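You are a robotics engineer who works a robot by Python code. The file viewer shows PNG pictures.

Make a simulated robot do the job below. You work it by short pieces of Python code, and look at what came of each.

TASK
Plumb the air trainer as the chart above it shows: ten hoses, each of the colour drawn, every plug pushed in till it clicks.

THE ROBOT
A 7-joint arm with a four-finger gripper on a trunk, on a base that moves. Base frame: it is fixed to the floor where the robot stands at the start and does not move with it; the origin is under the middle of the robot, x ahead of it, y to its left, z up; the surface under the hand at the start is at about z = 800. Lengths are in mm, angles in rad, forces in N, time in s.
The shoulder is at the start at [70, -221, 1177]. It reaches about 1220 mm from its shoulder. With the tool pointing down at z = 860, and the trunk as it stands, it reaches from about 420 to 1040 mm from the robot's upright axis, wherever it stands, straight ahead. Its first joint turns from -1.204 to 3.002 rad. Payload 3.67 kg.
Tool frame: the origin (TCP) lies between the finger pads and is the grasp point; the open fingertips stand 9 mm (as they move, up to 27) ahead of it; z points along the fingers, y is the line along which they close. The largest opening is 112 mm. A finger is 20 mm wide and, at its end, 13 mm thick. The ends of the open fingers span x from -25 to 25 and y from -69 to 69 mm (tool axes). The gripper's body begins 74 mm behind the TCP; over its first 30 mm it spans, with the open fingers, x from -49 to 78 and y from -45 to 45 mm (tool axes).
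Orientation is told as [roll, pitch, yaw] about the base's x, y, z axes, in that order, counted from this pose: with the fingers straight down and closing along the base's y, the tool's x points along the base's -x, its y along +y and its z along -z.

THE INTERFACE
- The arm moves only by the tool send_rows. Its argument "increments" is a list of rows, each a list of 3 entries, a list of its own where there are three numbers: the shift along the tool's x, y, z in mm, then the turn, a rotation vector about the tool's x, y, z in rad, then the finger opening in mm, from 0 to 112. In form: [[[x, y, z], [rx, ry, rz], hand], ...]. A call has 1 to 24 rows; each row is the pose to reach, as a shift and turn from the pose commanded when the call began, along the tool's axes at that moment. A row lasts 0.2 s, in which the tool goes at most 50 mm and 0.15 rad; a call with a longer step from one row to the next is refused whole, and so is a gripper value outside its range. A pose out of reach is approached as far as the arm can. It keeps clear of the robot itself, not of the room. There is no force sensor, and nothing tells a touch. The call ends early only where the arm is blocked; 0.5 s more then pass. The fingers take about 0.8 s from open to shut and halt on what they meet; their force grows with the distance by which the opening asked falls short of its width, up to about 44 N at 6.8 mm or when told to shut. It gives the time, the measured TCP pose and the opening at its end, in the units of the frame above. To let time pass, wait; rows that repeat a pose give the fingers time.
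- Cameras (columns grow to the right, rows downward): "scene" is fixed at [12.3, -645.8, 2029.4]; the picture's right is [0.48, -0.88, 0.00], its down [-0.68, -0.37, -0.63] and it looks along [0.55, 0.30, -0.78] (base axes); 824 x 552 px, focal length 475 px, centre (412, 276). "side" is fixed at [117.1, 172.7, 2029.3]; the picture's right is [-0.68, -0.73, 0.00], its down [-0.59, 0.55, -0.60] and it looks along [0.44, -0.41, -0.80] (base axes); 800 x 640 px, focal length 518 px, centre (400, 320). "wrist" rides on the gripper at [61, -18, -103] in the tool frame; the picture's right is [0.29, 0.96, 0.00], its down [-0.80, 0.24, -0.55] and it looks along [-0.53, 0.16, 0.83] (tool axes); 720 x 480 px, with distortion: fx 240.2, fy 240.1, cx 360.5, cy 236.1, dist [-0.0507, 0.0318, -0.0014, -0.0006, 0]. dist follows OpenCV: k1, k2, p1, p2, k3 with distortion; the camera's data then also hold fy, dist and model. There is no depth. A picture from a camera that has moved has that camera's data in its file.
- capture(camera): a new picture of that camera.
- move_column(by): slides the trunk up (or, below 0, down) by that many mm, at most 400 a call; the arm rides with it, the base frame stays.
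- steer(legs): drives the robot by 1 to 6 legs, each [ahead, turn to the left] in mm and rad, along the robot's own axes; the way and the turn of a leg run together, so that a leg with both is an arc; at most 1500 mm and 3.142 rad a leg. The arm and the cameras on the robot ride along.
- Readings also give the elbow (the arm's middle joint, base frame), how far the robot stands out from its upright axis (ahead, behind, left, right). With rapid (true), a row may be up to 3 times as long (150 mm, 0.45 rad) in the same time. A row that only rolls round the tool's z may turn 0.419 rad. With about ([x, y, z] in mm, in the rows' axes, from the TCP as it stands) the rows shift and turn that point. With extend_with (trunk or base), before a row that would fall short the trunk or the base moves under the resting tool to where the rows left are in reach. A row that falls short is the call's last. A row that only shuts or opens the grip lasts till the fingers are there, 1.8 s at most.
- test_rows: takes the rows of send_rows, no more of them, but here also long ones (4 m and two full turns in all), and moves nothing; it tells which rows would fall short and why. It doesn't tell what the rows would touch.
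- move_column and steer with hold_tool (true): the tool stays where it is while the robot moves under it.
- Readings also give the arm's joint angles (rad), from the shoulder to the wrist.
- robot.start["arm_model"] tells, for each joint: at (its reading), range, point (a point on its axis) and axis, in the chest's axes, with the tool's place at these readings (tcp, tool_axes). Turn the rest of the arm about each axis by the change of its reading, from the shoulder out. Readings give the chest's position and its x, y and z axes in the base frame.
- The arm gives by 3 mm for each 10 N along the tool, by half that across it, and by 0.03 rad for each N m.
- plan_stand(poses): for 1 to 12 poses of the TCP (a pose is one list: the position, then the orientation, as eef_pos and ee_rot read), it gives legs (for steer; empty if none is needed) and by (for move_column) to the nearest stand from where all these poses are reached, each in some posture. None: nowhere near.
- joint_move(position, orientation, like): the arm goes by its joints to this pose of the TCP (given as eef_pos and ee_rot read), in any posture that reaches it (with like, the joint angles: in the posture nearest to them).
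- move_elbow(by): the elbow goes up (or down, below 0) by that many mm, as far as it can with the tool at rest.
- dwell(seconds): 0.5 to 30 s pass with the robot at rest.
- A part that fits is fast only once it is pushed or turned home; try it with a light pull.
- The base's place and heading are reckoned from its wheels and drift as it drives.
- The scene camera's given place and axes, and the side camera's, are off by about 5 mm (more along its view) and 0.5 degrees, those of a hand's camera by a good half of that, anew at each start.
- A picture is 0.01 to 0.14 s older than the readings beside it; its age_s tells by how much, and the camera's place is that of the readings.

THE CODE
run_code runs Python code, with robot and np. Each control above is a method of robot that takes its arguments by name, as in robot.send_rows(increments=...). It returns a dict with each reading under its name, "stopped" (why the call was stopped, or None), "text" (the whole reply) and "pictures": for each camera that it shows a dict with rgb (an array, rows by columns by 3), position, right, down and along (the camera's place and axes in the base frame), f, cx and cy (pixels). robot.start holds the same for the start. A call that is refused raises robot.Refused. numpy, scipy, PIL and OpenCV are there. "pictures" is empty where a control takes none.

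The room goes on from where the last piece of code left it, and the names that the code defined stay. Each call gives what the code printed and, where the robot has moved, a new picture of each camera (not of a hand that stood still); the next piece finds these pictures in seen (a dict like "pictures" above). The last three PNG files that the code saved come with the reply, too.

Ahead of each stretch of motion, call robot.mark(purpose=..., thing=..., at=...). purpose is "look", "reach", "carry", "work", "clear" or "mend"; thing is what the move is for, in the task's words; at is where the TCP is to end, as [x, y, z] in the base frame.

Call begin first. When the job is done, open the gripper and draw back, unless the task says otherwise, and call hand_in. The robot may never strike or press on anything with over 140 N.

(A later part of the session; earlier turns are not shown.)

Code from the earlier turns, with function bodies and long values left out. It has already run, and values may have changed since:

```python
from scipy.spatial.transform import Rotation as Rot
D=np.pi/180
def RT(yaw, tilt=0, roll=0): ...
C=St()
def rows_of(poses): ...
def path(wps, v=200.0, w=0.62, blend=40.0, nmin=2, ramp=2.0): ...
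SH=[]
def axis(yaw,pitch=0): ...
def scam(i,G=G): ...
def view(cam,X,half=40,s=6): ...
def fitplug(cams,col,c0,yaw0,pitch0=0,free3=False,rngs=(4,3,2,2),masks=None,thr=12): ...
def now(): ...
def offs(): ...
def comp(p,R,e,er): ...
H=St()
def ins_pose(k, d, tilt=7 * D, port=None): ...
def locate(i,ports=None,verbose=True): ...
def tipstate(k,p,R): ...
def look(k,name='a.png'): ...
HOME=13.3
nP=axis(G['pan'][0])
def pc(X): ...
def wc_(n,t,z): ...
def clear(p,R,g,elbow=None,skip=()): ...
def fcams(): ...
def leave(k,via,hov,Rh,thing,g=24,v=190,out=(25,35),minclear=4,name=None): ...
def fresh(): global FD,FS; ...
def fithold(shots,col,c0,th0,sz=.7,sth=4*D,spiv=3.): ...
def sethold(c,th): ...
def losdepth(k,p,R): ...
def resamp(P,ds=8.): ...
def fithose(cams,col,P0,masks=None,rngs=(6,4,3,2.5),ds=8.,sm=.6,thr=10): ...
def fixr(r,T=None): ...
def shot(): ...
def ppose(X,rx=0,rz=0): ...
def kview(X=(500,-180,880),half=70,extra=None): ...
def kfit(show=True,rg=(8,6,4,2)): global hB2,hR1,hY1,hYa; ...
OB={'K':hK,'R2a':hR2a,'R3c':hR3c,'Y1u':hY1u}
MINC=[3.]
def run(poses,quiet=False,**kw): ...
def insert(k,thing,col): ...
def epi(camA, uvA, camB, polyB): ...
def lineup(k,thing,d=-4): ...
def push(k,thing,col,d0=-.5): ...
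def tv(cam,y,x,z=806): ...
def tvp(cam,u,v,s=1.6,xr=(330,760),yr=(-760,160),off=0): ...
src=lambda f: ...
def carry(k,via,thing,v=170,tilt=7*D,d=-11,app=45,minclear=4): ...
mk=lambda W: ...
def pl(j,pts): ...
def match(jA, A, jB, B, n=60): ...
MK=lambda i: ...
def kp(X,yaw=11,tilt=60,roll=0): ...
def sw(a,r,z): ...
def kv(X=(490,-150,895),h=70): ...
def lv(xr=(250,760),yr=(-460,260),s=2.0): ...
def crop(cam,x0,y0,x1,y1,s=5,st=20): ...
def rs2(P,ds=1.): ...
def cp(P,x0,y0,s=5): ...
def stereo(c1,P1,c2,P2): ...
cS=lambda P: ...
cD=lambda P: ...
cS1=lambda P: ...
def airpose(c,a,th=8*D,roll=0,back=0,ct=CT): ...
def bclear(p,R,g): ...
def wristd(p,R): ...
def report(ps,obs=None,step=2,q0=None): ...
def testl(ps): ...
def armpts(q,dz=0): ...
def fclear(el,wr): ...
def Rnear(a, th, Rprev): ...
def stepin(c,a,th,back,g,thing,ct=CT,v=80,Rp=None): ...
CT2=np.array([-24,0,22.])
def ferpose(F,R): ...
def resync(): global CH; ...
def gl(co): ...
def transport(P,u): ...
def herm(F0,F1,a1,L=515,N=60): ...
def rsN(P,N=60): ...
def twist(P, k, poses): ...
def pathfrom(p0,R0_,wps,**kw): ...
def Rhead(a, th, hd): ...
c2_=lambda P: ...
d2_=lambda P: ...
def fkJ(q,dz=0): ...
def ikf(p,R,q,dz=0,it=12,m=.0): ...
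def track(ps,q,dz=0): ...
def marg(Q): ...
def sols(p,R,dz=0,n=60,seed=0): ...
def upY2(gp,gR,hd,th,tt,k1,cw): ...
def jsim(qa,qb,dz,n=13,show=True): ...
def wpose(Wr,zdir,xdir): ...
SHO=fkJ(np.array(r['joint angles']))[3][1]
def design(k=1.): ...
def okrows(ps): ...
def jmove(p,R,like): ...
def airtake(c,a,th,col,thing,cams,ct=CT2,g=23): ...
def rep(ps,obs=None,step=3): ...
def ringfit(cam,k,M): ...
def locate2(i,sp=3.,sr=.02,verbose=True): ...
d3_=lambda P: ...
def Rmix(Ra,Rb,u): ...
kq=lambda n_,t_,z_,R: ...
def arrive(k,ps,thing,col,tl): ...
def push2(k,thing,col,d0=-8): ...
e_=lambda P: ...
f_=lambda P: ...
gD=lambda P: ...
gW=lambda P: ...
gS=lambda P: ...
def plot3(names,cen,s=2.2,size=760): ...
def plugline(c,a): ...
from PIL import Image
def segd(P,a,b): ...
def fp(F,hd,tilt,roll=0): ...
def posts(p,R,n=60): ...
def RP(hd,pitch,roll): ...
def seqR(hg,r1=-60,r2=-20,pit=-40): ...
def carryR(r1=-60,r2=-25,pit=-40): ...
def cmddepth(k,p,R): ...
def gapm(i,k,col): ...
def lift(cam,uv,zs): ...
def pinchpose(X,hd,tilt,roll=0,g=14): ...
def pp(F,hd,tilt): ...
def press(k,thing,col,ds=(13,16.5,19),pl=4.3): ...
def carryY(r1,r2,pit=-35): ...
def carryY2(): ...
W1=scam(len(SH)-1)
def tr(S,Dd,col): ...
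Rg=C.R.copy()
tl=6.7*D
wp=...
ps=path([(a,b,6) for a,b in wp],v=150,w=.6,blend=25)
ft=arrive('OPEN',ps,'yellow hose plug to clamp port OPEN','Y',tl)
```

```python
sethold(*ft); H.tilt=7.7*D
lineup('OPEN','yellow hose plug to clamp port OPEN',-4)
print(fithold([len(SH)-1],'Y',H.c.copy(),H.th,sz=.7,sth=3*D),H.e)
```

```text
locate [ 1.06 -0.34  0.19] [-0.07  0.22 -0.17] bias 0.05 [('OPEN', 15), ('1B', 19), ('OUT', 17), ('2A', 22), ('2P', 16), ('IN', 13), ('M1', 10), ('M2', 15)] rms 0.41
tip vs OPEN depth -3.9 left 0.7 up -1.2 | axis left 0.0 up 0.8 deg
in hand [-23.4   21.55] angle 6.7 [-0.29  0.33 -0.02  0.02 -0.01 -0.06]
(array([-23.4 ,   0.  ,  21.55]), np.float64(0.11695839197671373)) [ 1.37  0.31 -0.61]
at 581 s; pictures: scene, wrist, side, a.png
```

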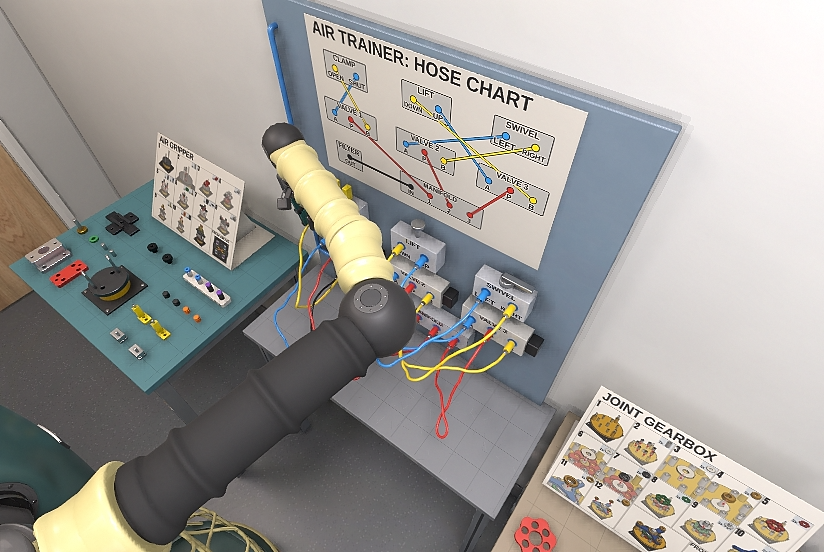

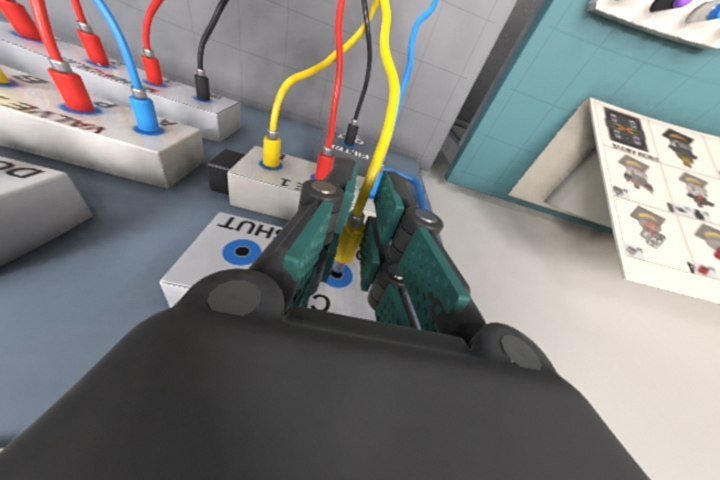

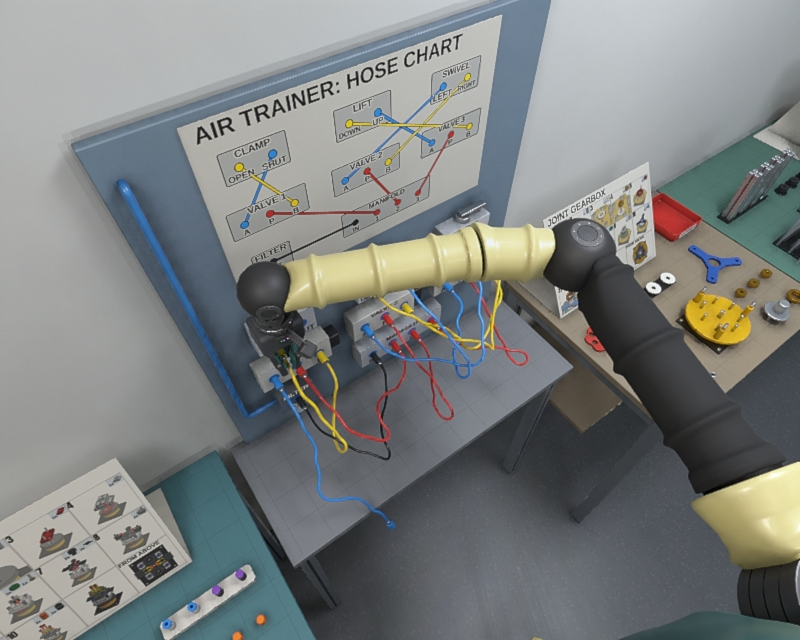

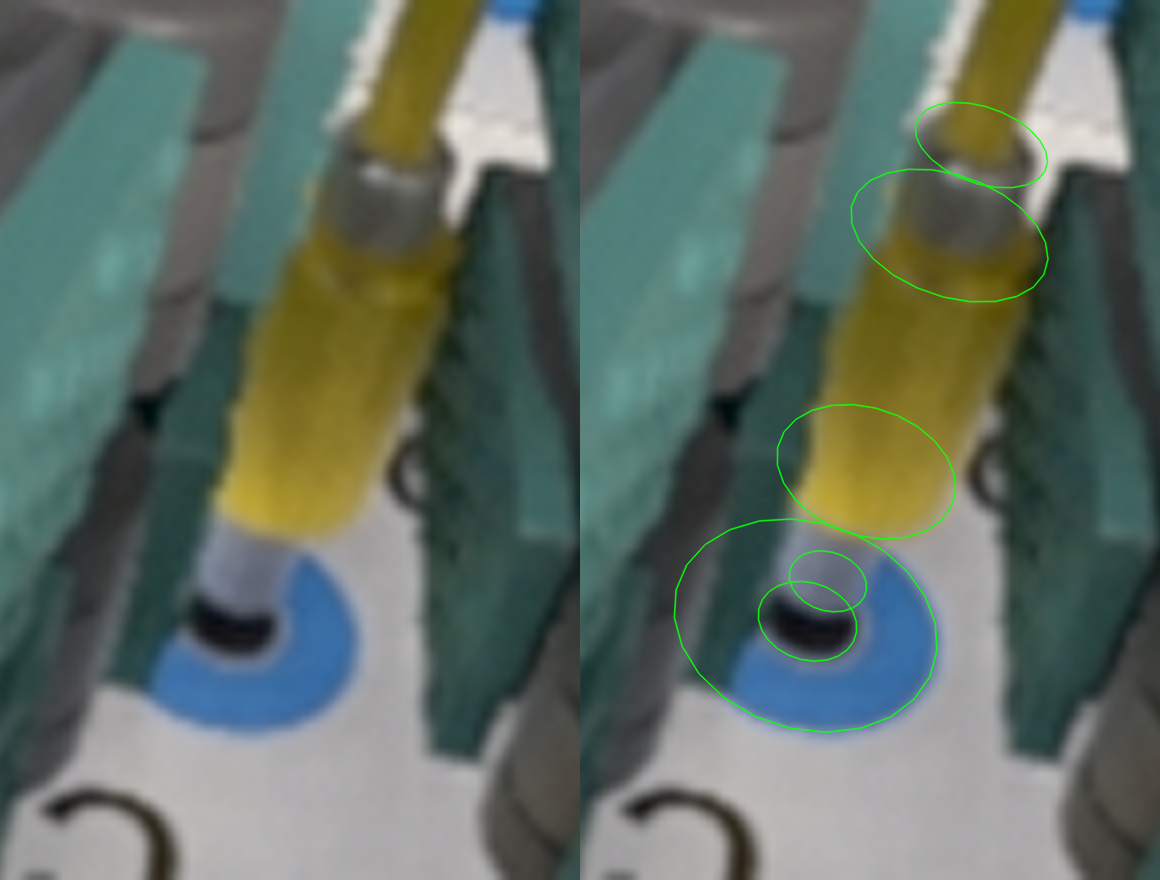

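```python
def start_in(k,thing,d0=-.5):
    robot.mark(purpose='work',thing=thing,at=ins_pose(k,HOME,H.tilt)[0].tolist())
    MINC[0]=0.
    try: run([(*comp(*ins_pose(k,d,H.tilt),H.e,H.er),H.g) for d in(-8,-4,-2,-.5,3,6,9) if d>=d0],quiet=True)
    finally: MINC[0]=3.
    shot(); i=len(SH)-1; p,R=locate(i,verbose=False); tipstate(k,p,R); l=losdepth(k,p,R); print('los',l); look(k); return l>6.3
if start_in('OPEN','yellow hose plug in clamp port OPEN',-2):
    press('OPEN','yellow hose plug in clamp port OPEN','Y',ds=(13,16.5,19.5),pl=4.0)
```

```text
tip vs OPEN depth 7.2 left 0.9 up 0.6 | axis left 0.1 up 0.6 deg
los 7.864326830137895
tip vs OPEN depth 13.2 left 0.8 up 1.3 | axis left 0.1 up 0.2 deg
los 14.43410260625322 raw cmd 18.233226070057455
tip vs OPEN depth 13.1 left 0.7 up 1.2 | axis left 0.2 up 1.1 deg
los 14.276501650127239 raw cmd 9.161435562528924
holds
at 584 s; pictures: scene, wrist, side, a.png
```

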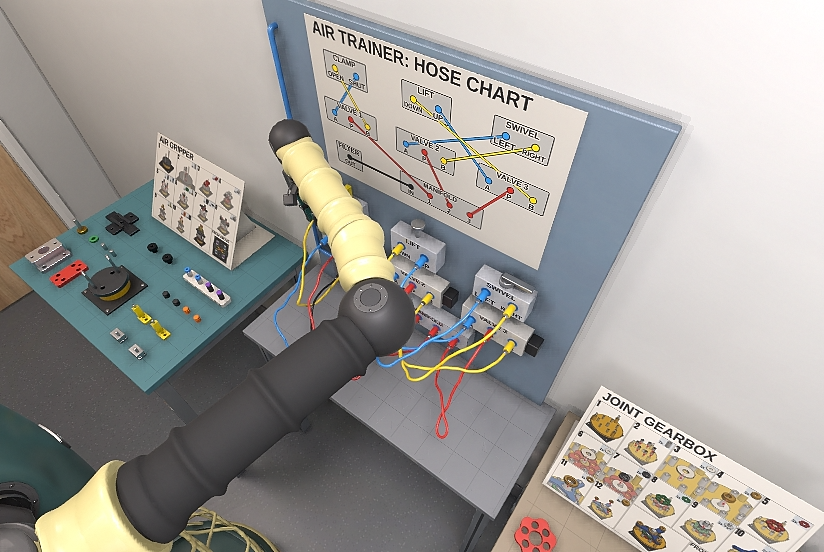

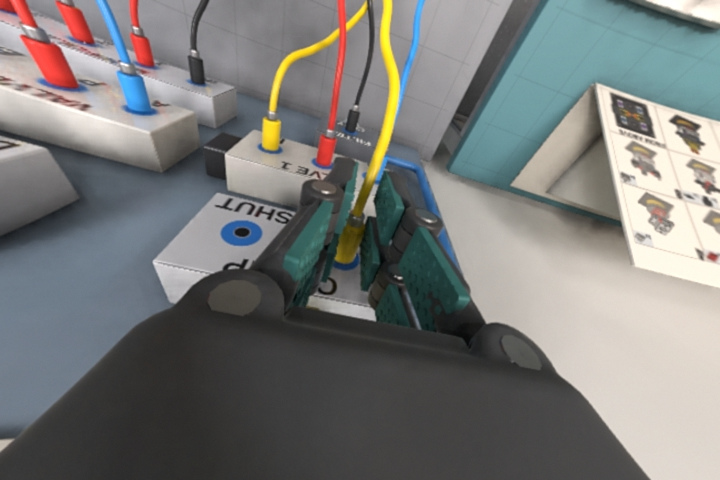

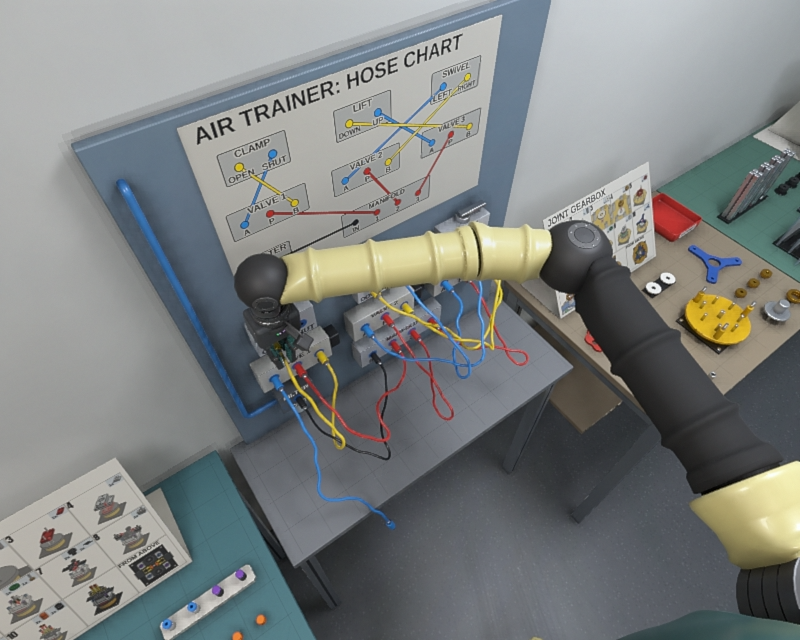

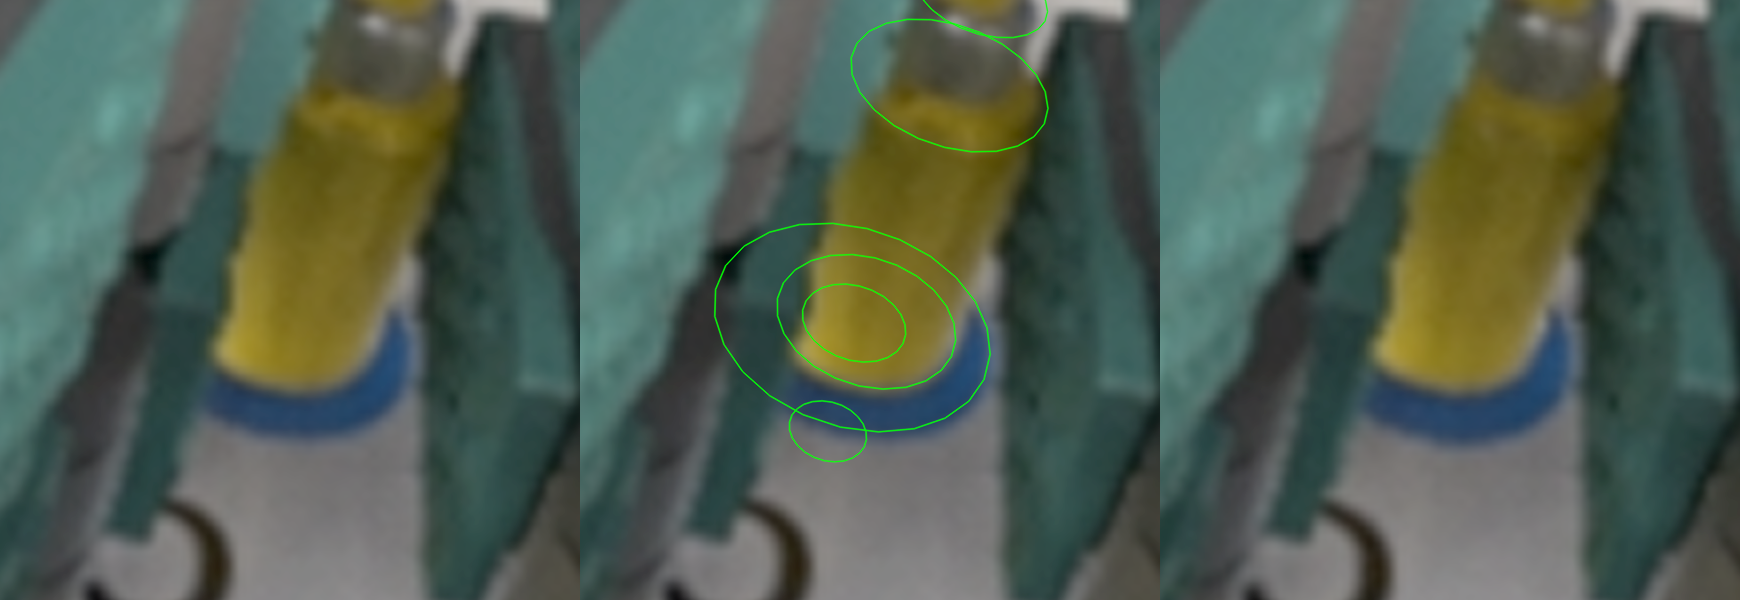

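```python
fresh()
aB=OB['B1'][-1]-OB['B1'][-3]; aB/=np.linalg.norm(aB)
cB,yB,pB=fitplug([FD,W1],'B',OB['B1'][-1]+aB*21,np.arctan2(aB[1],aB[0]),np.arcsin(aB[2]),free3=True,rngs=(6,4,3,2,2)); aB=axis(yB,pB); print(pc(cB),aB)
OB['Y1']=resamp(np.array([wc_(*q) for q in [(-35,263,1199),(-80,263,1180),(-115,265,1110),(-140,258,1030),(-165,255,950),(-150,262,905),(-115,235,915),(-90,195,990),(-70,178,1055),(-35,175,1073)]]),8.)
Rg=Rhead(aB,5*D,15*D); pg=cB-Rg@CT2; hovB=pg-Rg[:,2]*55
p_,R_=comp(*ins_pose('OPEN',H.home,H.tilt),H.e,H.er)
viaB=[(wc_(-195,262,1235),RT(-55*D,5*D)),(wc_(-335,240,1090),RT(-125*D,0)),(wc_(-385,215,890),Rmix(RT(-165*D,0),Rg,.35))]
a1=pathfrom(p_,R_,[(p_-nP*25+[0,0,35],R_,27)]+[(a,b,24) for a,b in viaB]+[(hovB,Rg,23)],v=190)
a1b=pathfrom(hovB,Rg,[(pg,Rg,23)],v=70)
Q=rep(a1[2:],step=4); print(bclear(pg,Rg,23))
print(min(fclear(*armpts(q)) for q in Q),min(round(np.linalg.norm(armpts(q)[1]-SHO)) for q in Q))
print(robot.test_rows(increments=rows_of(a1[::-1][::2][::-1]+[a1b[-1]]))['text'][:400])
```

```text
plug [402.89 -52.41 692.91] yaw 31.7 pitch -101.0 n [26, 26] rms 0.51
[[-299.55  200.44  692.91]] [-0.16 -0.1  -0.98]
[ 583.  -14. 1244.] [ 1.74  0.47  1.5   1.64  1.61  1.58 -1.47] 0.0 [ 335. -428. 1459.] (38.4, 'tip', 'Y1') (414.3, 'tip', 'bench')
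[ 510.   -5. 1229.] [ 1.75  0.5   1.49  1.79  1.66  1.59 -0.86] 0.0 [ 330. -440. 1458.] (76.4, 'tip', 'Y1') (399.6, 'tip', 'bench')
[ 453.   -7. 1172.] [ 1.7   0.54  1.45  1.93  1.63  1.53 -0.27] 0.0 [ 324. -459. 1433.] (117.3, 'tip', 'Y1') (343.9, 'tip', 'bench')
[ 397.   -8. 1115.] [1.64 0.57 1.41 2.06 1.56 1.45 0.32] 0.0 [ 318. -475. 1403.] (138.1, 'tip', 'R1') (287.5, 'tip', 'bench')
[ 355.  -15. 1021.] [1.51 0.63 1.32 2.21 1.21 1.31 0.91] 0.0 [ 302. -500. 1342.] (127.3, 'tip', 'R1') (202.0, 'tip', 'bench')
[324. -26. 902.] [1.25 0.66 1.23 2.26 0.58 1.31 1.5 ] 0.0 [ 269. -513. 1230.] (98.4, 'tip', 'B1') (107.3, 'tip', 'bench')
[329. -49. 810.] [ 1.01  0.7   1.11  2.15 -0.25  1.28  1.75] 0.0 [ 208. -531. 1140.] (61.2, 'tip', 'B1') (53.1, 'tip', 'bench')
[337. -69. 737.] [ 0.83  0.66  1.06  1.88 -0.86  1.32  2.03] 0.0 [ 166. -517. 1073.] (43.7, 'tip', 'B1') (47.5, 'tip', 'bench')
rows 31 margin 0.25 max step 0.21 panel (32.2, 'tip', 'plugOPEN', 0) hose (30.5, 'tip', 'Y1', 0) bench (46.3, 'tip', 'bench')
(29.7, 'tip', 'bench')
(112, 'B2') 493
every row is in reach
at 584 s; pictures: scene, wrist, side
```

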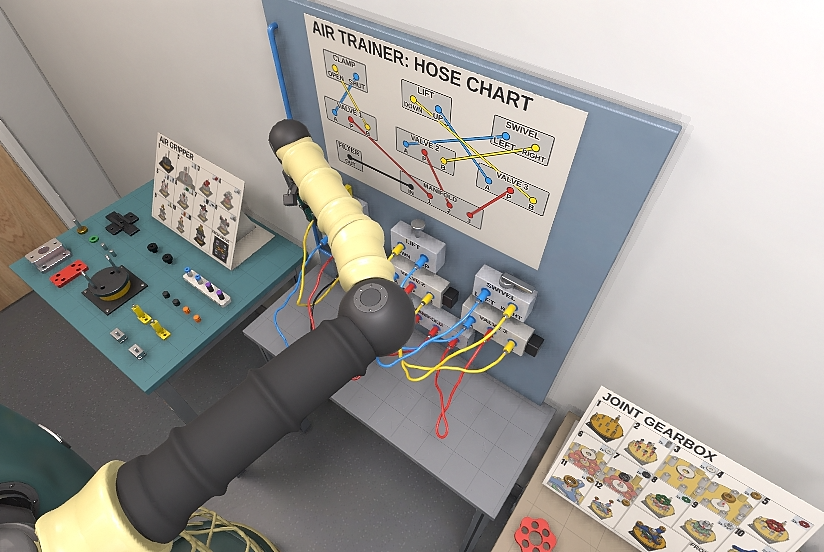

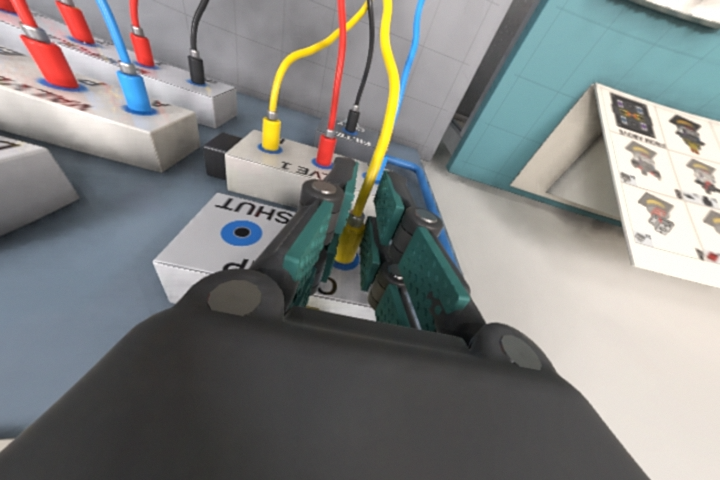

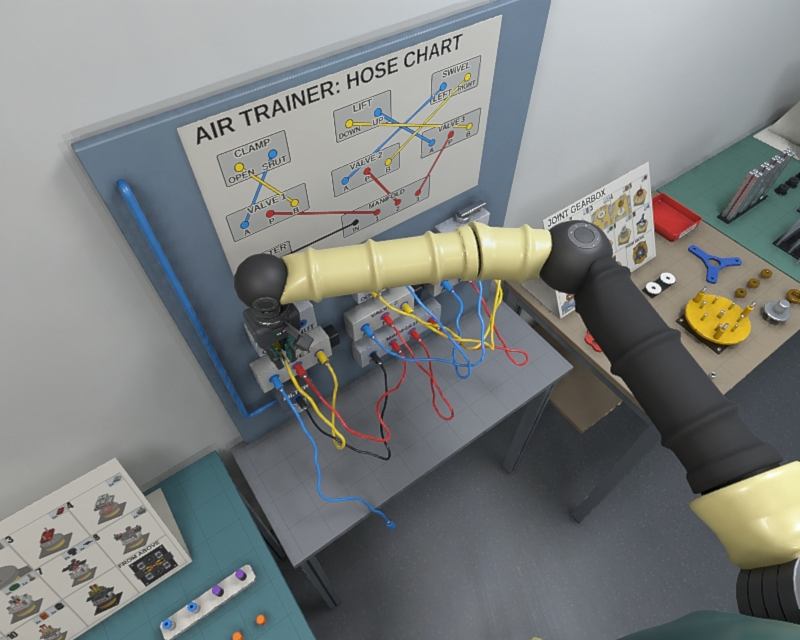

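```python
leave('OPEN',viaB,hovB,Rg,'free plug of the blue hose from 1A',g=23,name='yellow hose plug in clamp port OPEN')
fresh(); W1=scam(len(SH)-1)
cB2,yB,pB=fitplug([FD,W1],'B',cB,yB,pB,free3=True,rngs=(6,4,3,2,2)); aB=axis(yB,pB); print(pc(cB2),cB2-cB,aB,offs())
p,R=now(); print(R.T@(cB2-p),R.T@aB)
Image.fromarray(view(W1,cB2,70,6)[0]).save('a.png')
Image.fromarray(crop(FS,240,190,420,430,s=4)).save('b.png')
Image.fromarray(crop(FD,250,310,470,550,s=4)).save('c.png')
```

```text
33 clearance (57.1, 'tip', 'top', 0)
t 589.6 pos [330.78 -20.75 930.8 ] err [-0.15  2.32 -0.29] rot err deg [ 0.25  0.16 -0.03] gap 23.7 stopped None q [1.292, 0.656, 1.274, 2.253, 0.726, 1.302, 1.349] elbow [ 275. -513. 1251.]
t 591.9 pos [337.28 -70.23 737.5 ] err [ 0.11 -1.37  0.83] rot err deg [ 0.19  0.07 -0.06] gap 23.7 stopped None q [0.812, 0.668, 1.08, 1.883, -0.866, 1.309, 2.023] elbow [ 160. -519. 1073.]
plug [402.6  -51.9  692.29] yaw 26.6 pitch -109.8 n [26, 25] rms 0.33
[[-299.91  200.91  692.29]] [-0.3   0.51 -0.62] [-0.3  -0.15 -0.94] (array([-0.67, -1.48,  0.13]), array([0., 0., 0.]))
[-24.3   -1.62  78.08] [-1.    0.02 -0.07]
at 592 s; pictures: scene, wrist, side, a.png, b.png, c.png
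```

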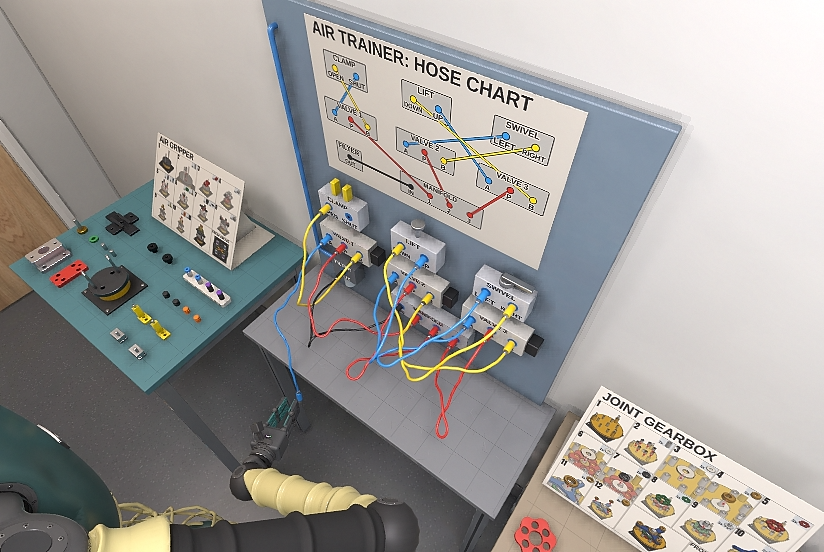

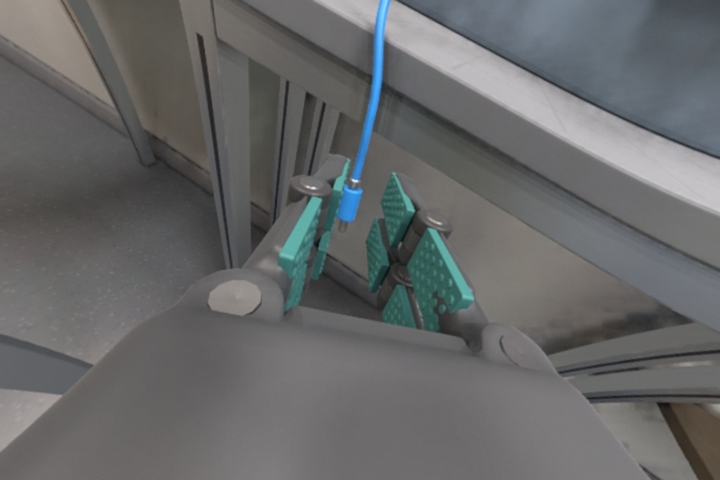

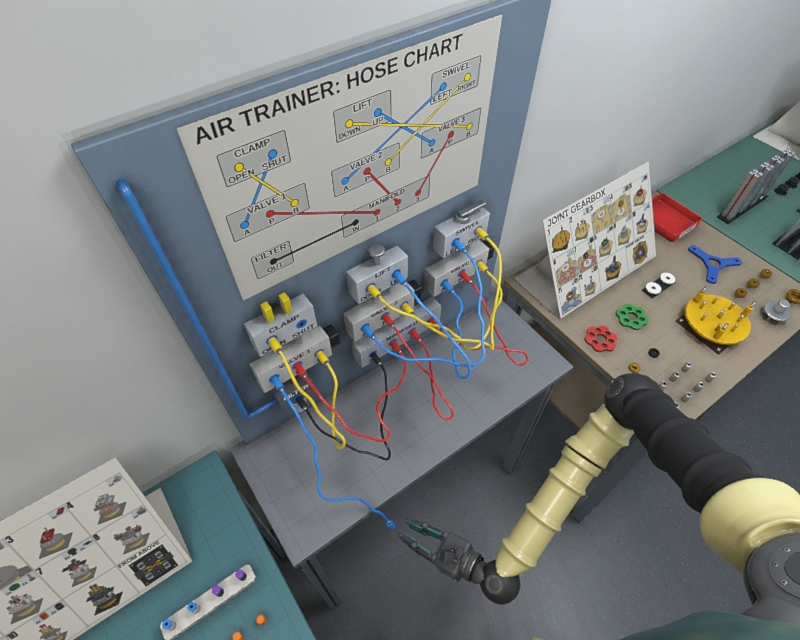

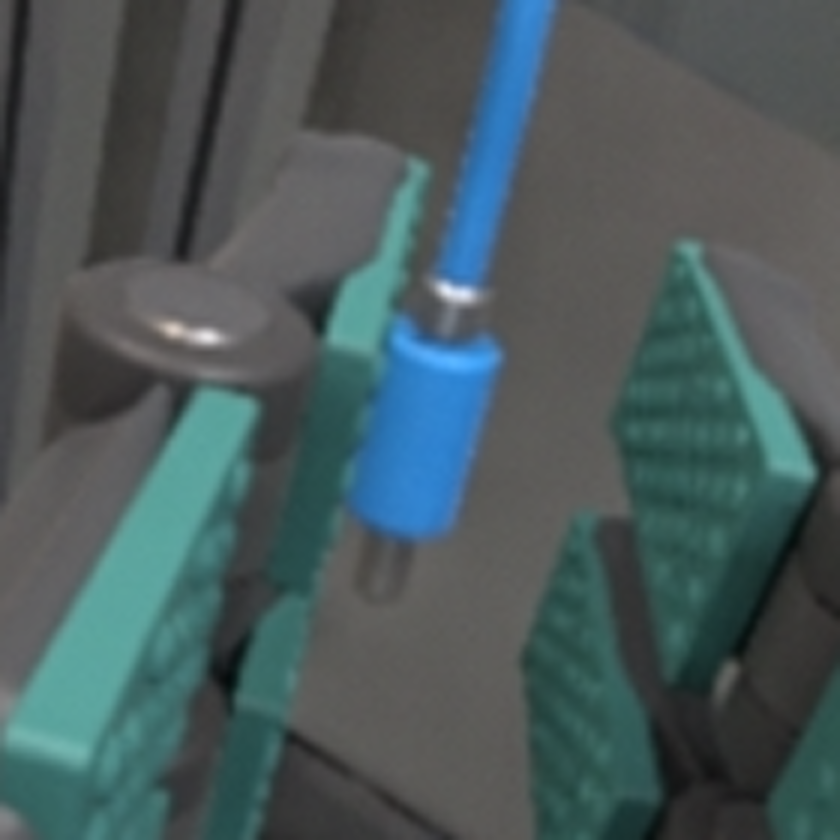

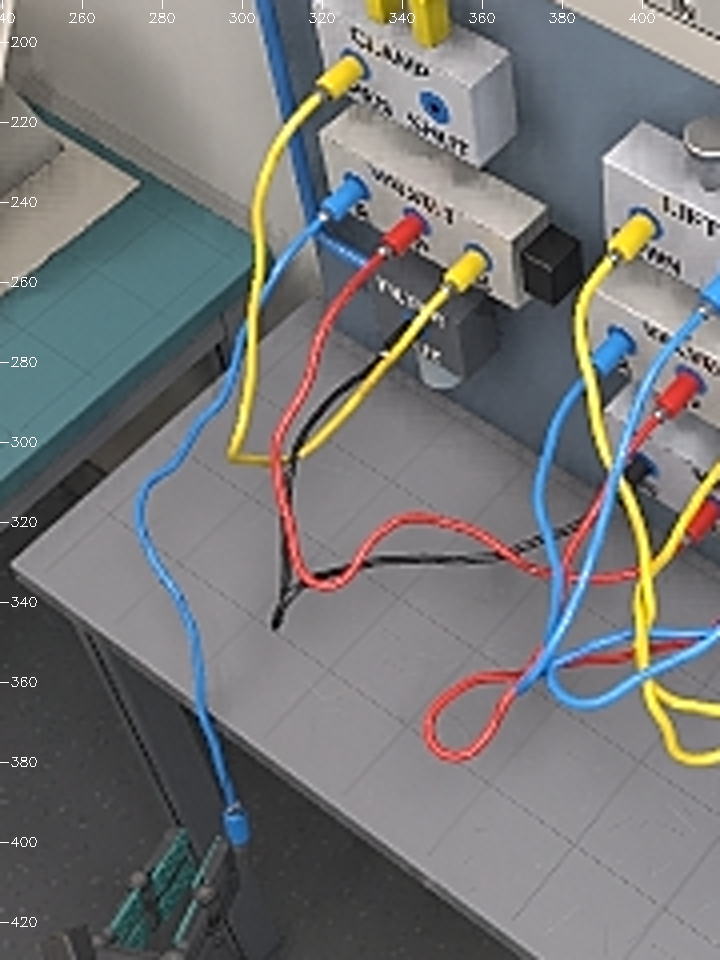

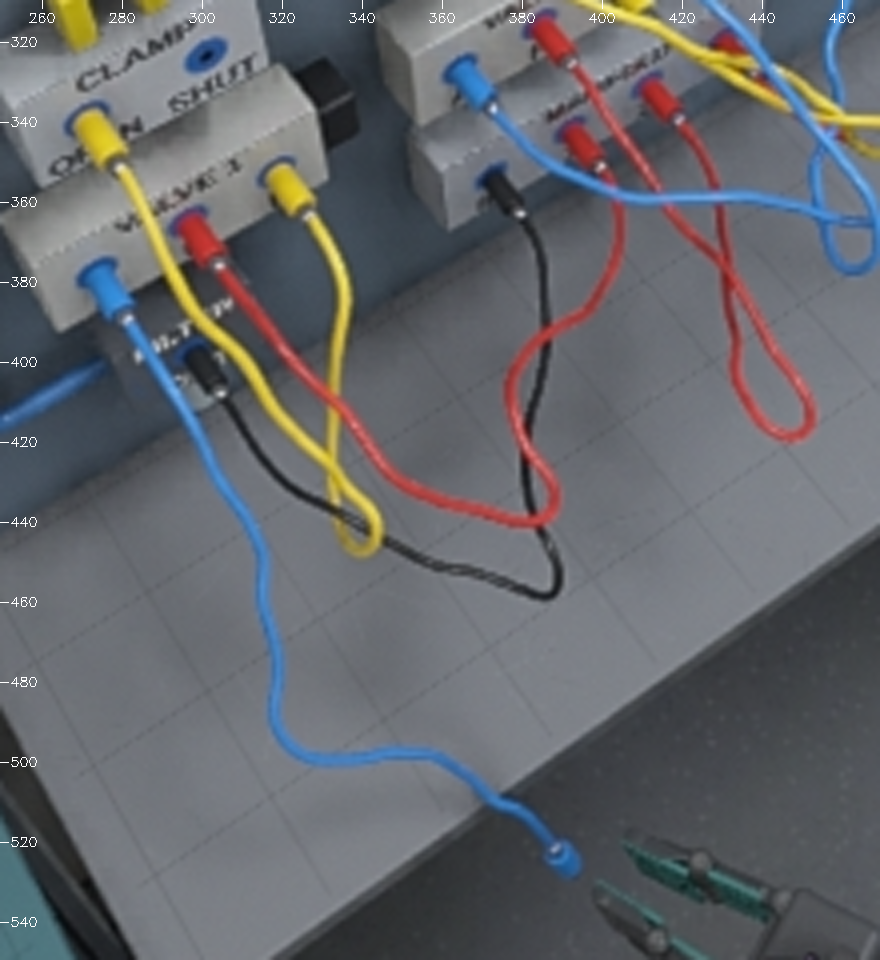

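```python
cB,yB,pB=fitplug([FS,FD,W1],'B',cB2,yB,pB,free3=True,rngs=(3,2,2)); aB=axis(yB,pB)
OB['Y1']=tr2=fithose([FS,FD],'Y',stereo(FS,cp([(320,92),(280,135),(260,200),(258,280),(250,370),(234,455),(260,462),(300,457),(345,415),(400,350),(447,289)],240,190,4),FD,cp([(119,166),(155,240),(200,320),(240,355),(280,420),(330,465),(372,510),(372,545),(345,545),(333,490),(335,380),(345,290),(332,245),(308,212)],250,310,4)))
print(np.round(pc(resamp(tr2,30.))).astype(int).tolist())
Rn=Rnear(aB,5*D,C.R); print(bclear(cB-Rn@CT2,Rn,23))
assert bclear(cB-Rn@CT2,Rn,23)[0]>5
airtake(cB,aB,5*D,'B','free plug of the blue hose from 1A',[W1])
```

```text
plug [402.6  -51.88 692.23] yaw 29.1 pitch -108.8 n [22, 26, 25] rms 0.33
hose Y N 65 seen [65, 63] len 515
[[-34, 262, 1200], [-62, 264, 1189], [-84, 266, 1169], [-101, 263, 1144], [-115, 254, 1119], [-130, 251, 1093], [-145, 244, 1067], [-164, 236, 1045], [-183, 231, 1023], [-182, 239, 995], [-164, 241, 971], [-139, 235, 956], [-117, 223, 970], [-102, 210, 993], [-90, 198, 1019], [-80, 184, 1044], [-61, 176, 1064], [-35, 172, 1080]]
(26.1, 'finger', 'bench')
clear (301.3, 'tip', 'bowl', 5) (26.0, 'finger', 'bench')
t 593.5 pos [392.91 -53.   722.7 ] err [ 0.89 -1.08 -0.12] rot err deg [-0.16 -0.12  0.12] gap 23.7 stopped None q [0.869, 0.621, 1.124, 1.824, -0.651, 1.194, 1.934] elbow [ 187. -498. 1085.]
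plug [401.22 -52.2  693.22] yaw -148.4 pitch -72.9 n [25, 24] rms 0.34
before closing, in tool [-23.63  -0.1   21.18] [-0.99 -0.    0.1 ]
t 594.5 pos [393.12 -53.5  722.3 ] err [ 1.1  -1.58 -0.52] rot err deg [-0.1  -0.15  0.06] gap 15.3 stopped None q [0.869, 0.623, 1.124, 1.822, -0.653, 1.192, 1.936] elbow [ 187. -498. 1085.]
held [-23.08   0.    20.36] 5.79816586613546
in hand [-23.47  20.68] angle 7.8 [ 0.05 -0.34  0.17  0.13  0.8  -0.13]
at 595 s; pictures: scene, wrist, side, a.png
```

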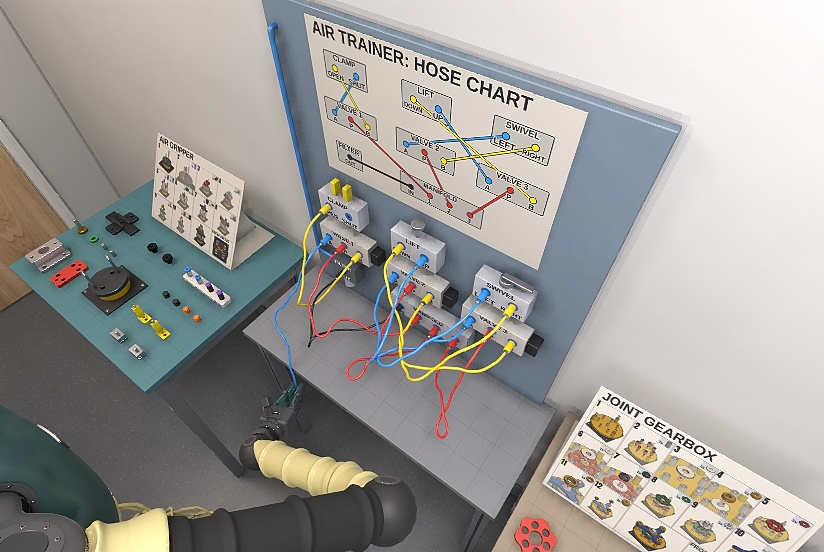

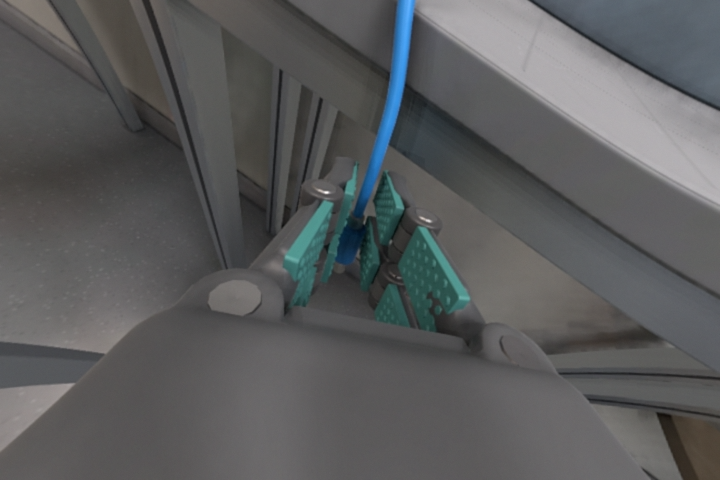

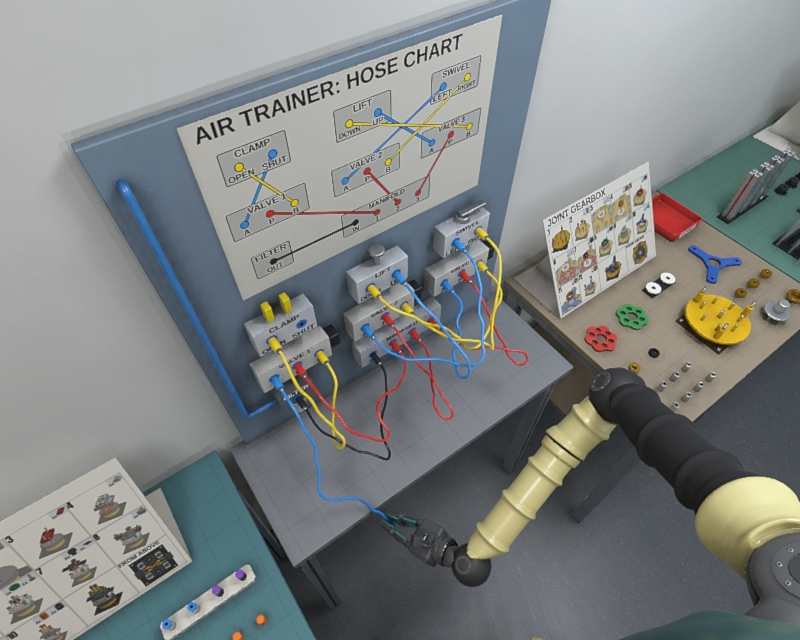

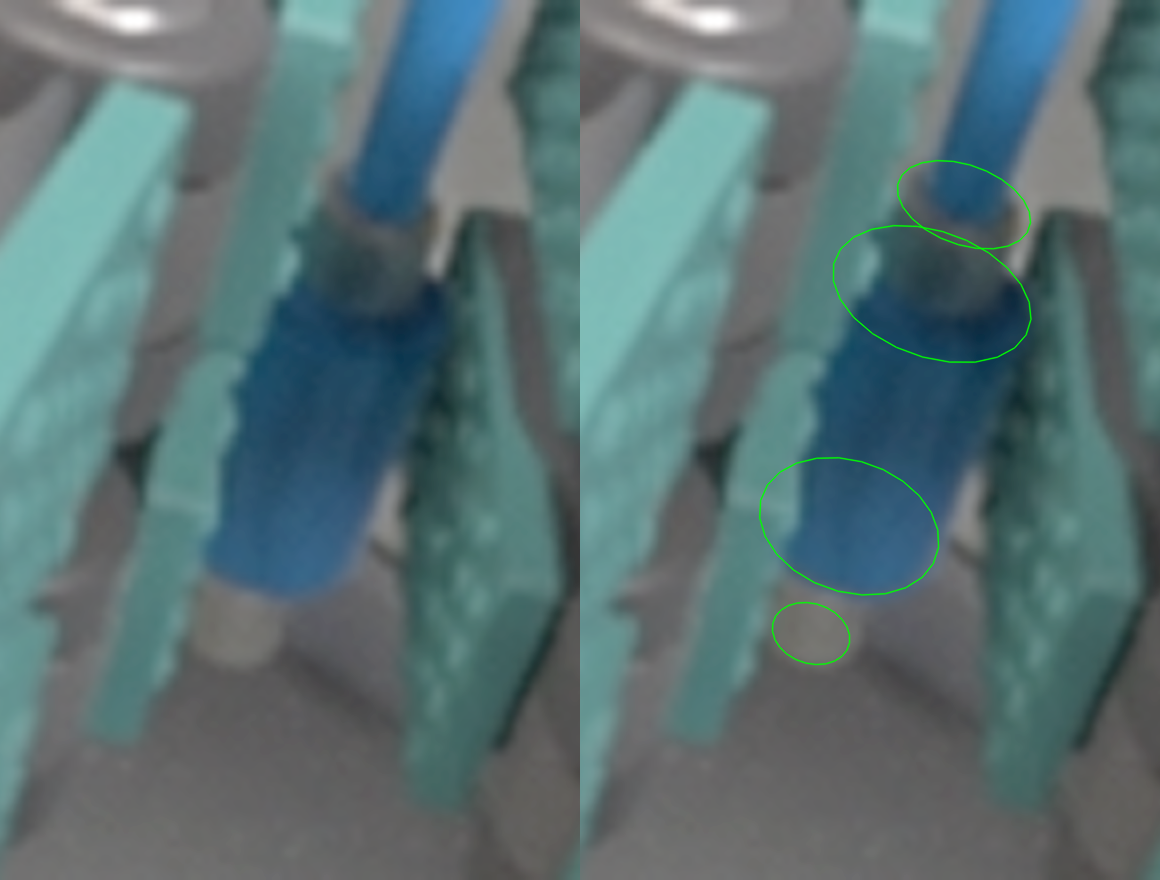

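```python
sethold(np.array([-23.3,0,20.6]),6.8*D); tl=8.0*D
Rg=C.R.copy()
wp=[ferpose(wc_(-350,200,765),Rmix(Rg,RT(190*D,0),.33)),ferpose(wc_(-385,205,870),RT(190*D,-10*D)),ferpose(wc_(-360,210,1000),RT(205*D,6*D)),ferpose(wc_(-305,195,1115),RT(250*D,10*D)),ferpose(wc_(-215,185,1188),RT(310*D,10*D)),ferpose(wc_(-115,197,1200),RT(352.5*D,8.5*D)),ins_pose('SHUT',-11,tl)]
ps=path([(a,b,6) for a,b in wp],v=165,w=.6)
Q=rep(ps,obs={k:OB[k] for k in OB if k!='B1'},step=4)
print(min(fclear(*armpts(q)) for q in Q),min(round(np.linalg.norm(armpts(q)[1]-SHO)) for q in Q),clear(*ins_pose('SHUT',14,tl),16))
print([round(Rot.from_matrix(C.R.T@P[1]).magnitude(),2) for P in ps[::4]])
k_=[i for i,P in enumerate(ps) if Rot.from_matrix(C.R.T@P[1]).magnitude()<2.9]; k0=next((i for i in range(len(ps)) if i not in k_),len(ps)); print(k0); okrows(ps[:k0])
```

```text
[386. -52. 730.] [ 0.88  0.63  1.13  1.87 -0.58  1.2   1.9 ] 0.0 [ 191. -504. 1088.] (151.7, 'prox', 'K') (27.4, 'finger', 'bench')
[337. -46. 802.] [1.04 0.68 1.18 2.14 0.11 1.25 1.64] 0.0 [ 224. -523. 1152.] (128.2, 'prox', 'K') (48.2, 'tip', 'bench')
[322. -37. 890.] [1.23 0.65 1.31 2.18 0.89 1.34 1.48] 0.0 [ 268. -511. 1224.] (116.7, 'prox', 'K') (98.7, 'tip', 'bench')
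[ 347.  -34. 1011.] [1.43 0.62 1.41 2.1  1.43 1.47 1.07] 0.0 [ 301. -495. 1310.] (124.2, 'tip', 'K') (189.5, 'tip', 'bench')
[ 378.  -44. 1086.] [1.55 0.6  1.44 2.06 1.56 1.58 0.56] 0.0 [ 311. -488. 1363.] (119.6, 'tip', 'Y1') (257.6, 'tip', 'bench')
[ 411.  -55. 1143.] [1.63 0.6  1.47 2.03 1.59 1.66 0.05] 0.0 [ 312. -485. 1400.] (124.9, 'tip', 'Y1') (313.7, 'tip', 'bench')
[ 449.  -66. 1177.] [ 1.67  0.61  1.49  1.99  1.55  1.67 -0.49] 0.0 [ 307. -491. 1419.] (128.1, 'tip', 'Y1') (347.1, 'tip', 'bench')
[ 491.  -75. 1206.] [ 1.7   0.63  1.51  1.94  1.52  1.64 -1.04] 0.0 [ 301. -500. 1432.] (111.0, 'tip', 'Y1') (376.4, 'tip', 'bench')
[ 554.  -78. 1214.] [ 1.69  0.62  1.53  1.8   1.51  1.56 -1.64] 0.0 [ 304. -496. 1429.] (69.6, 'tip', 'Y1') (385.1, 'tip', 'bench')
[ 635.  -86. 1215.] [ 1.67  0.56  1.53  1.58  1.53  1.53 -2.  ] 0.0 [ 319. -470. 1423.] (45.0, 'knuckle', 'Y1') (386.2, 'tip', 'bench')
rows 37 margin 0.33 max step 0.2 panel (36.7, 'tip', 'top', 36) hose (45.0, 'knuckle', 'Y1', 36) bench (20.8, 'tip', 'bench')
(91, 'B2') 526 (11.6, 'tip', 'top')
[0.05, 0.52, 0.99, 1.27, 1.41, 1.64, 1.93, 2.26, 2.62, 2.77]
37
every row is in reach
at 595 s; pictures: scene, wrist, side
```

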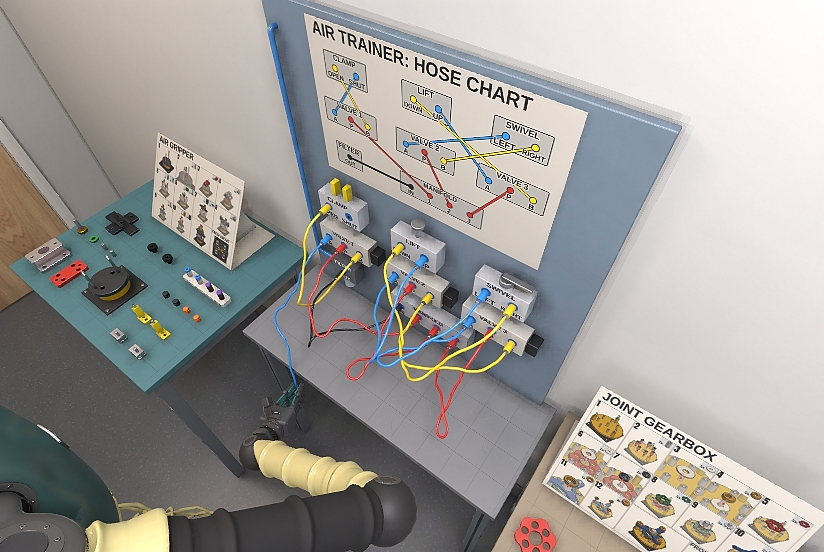

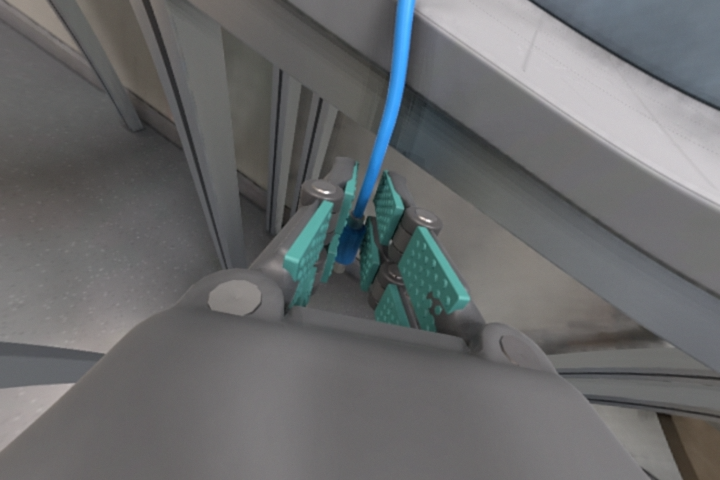

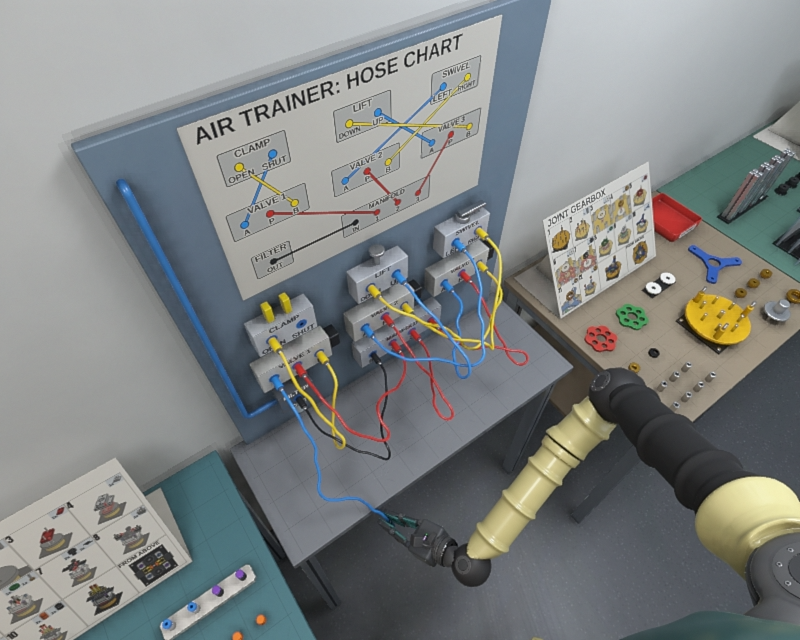

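```python
ft=arrive('SHUT',ps,'blue hose plug to clamp port SHUT','B',tl)
```

```text
t 599.9 pos [ 438.85  -62.32 1170.3 ] err [-0.52  0.72  1.86] rot err deg [0.13 0.08 0.11] gap 16.0 stopped None q [1.662, 0.606, 1.482, 1.995, 1.566, 1.669, -0.36] elbow [ 308. -488. 1417.]
t 602.9 pos [ 634.24  -85.04 1216.7 ] err [-0.81  1.41  1.56] rot err deg [-0.15 -0.29 -0.02] gap 16.0 stopped None q [1.672, 0.56, 1.527, 1.578, 1.524, 1.524, -1.995] elbow [ 318. -471. 1430.]
locate [ 0.26 -0.5   0.21] [ 0.01  0.02 -0.24] bias 0.07 [('SHUT', 13), ('DOWN', 20), ('2A', 22), ('2P', 20), ('2B', 15), ('IN', 13), ('M1', 14), ('M2', 10), ('M3', 11)] rms 0.37
tip vs SHUT depth -10.7 left 0.6 up 0.6 | axis left -0.2 up 1.5 deg
in hand [-23.49  20.76] angle 8.1 [ 0.18 -0.34  0.09  0.03  0.44 -0.06]
at 603 s; pictures: scene, wrist, side, a.png
```

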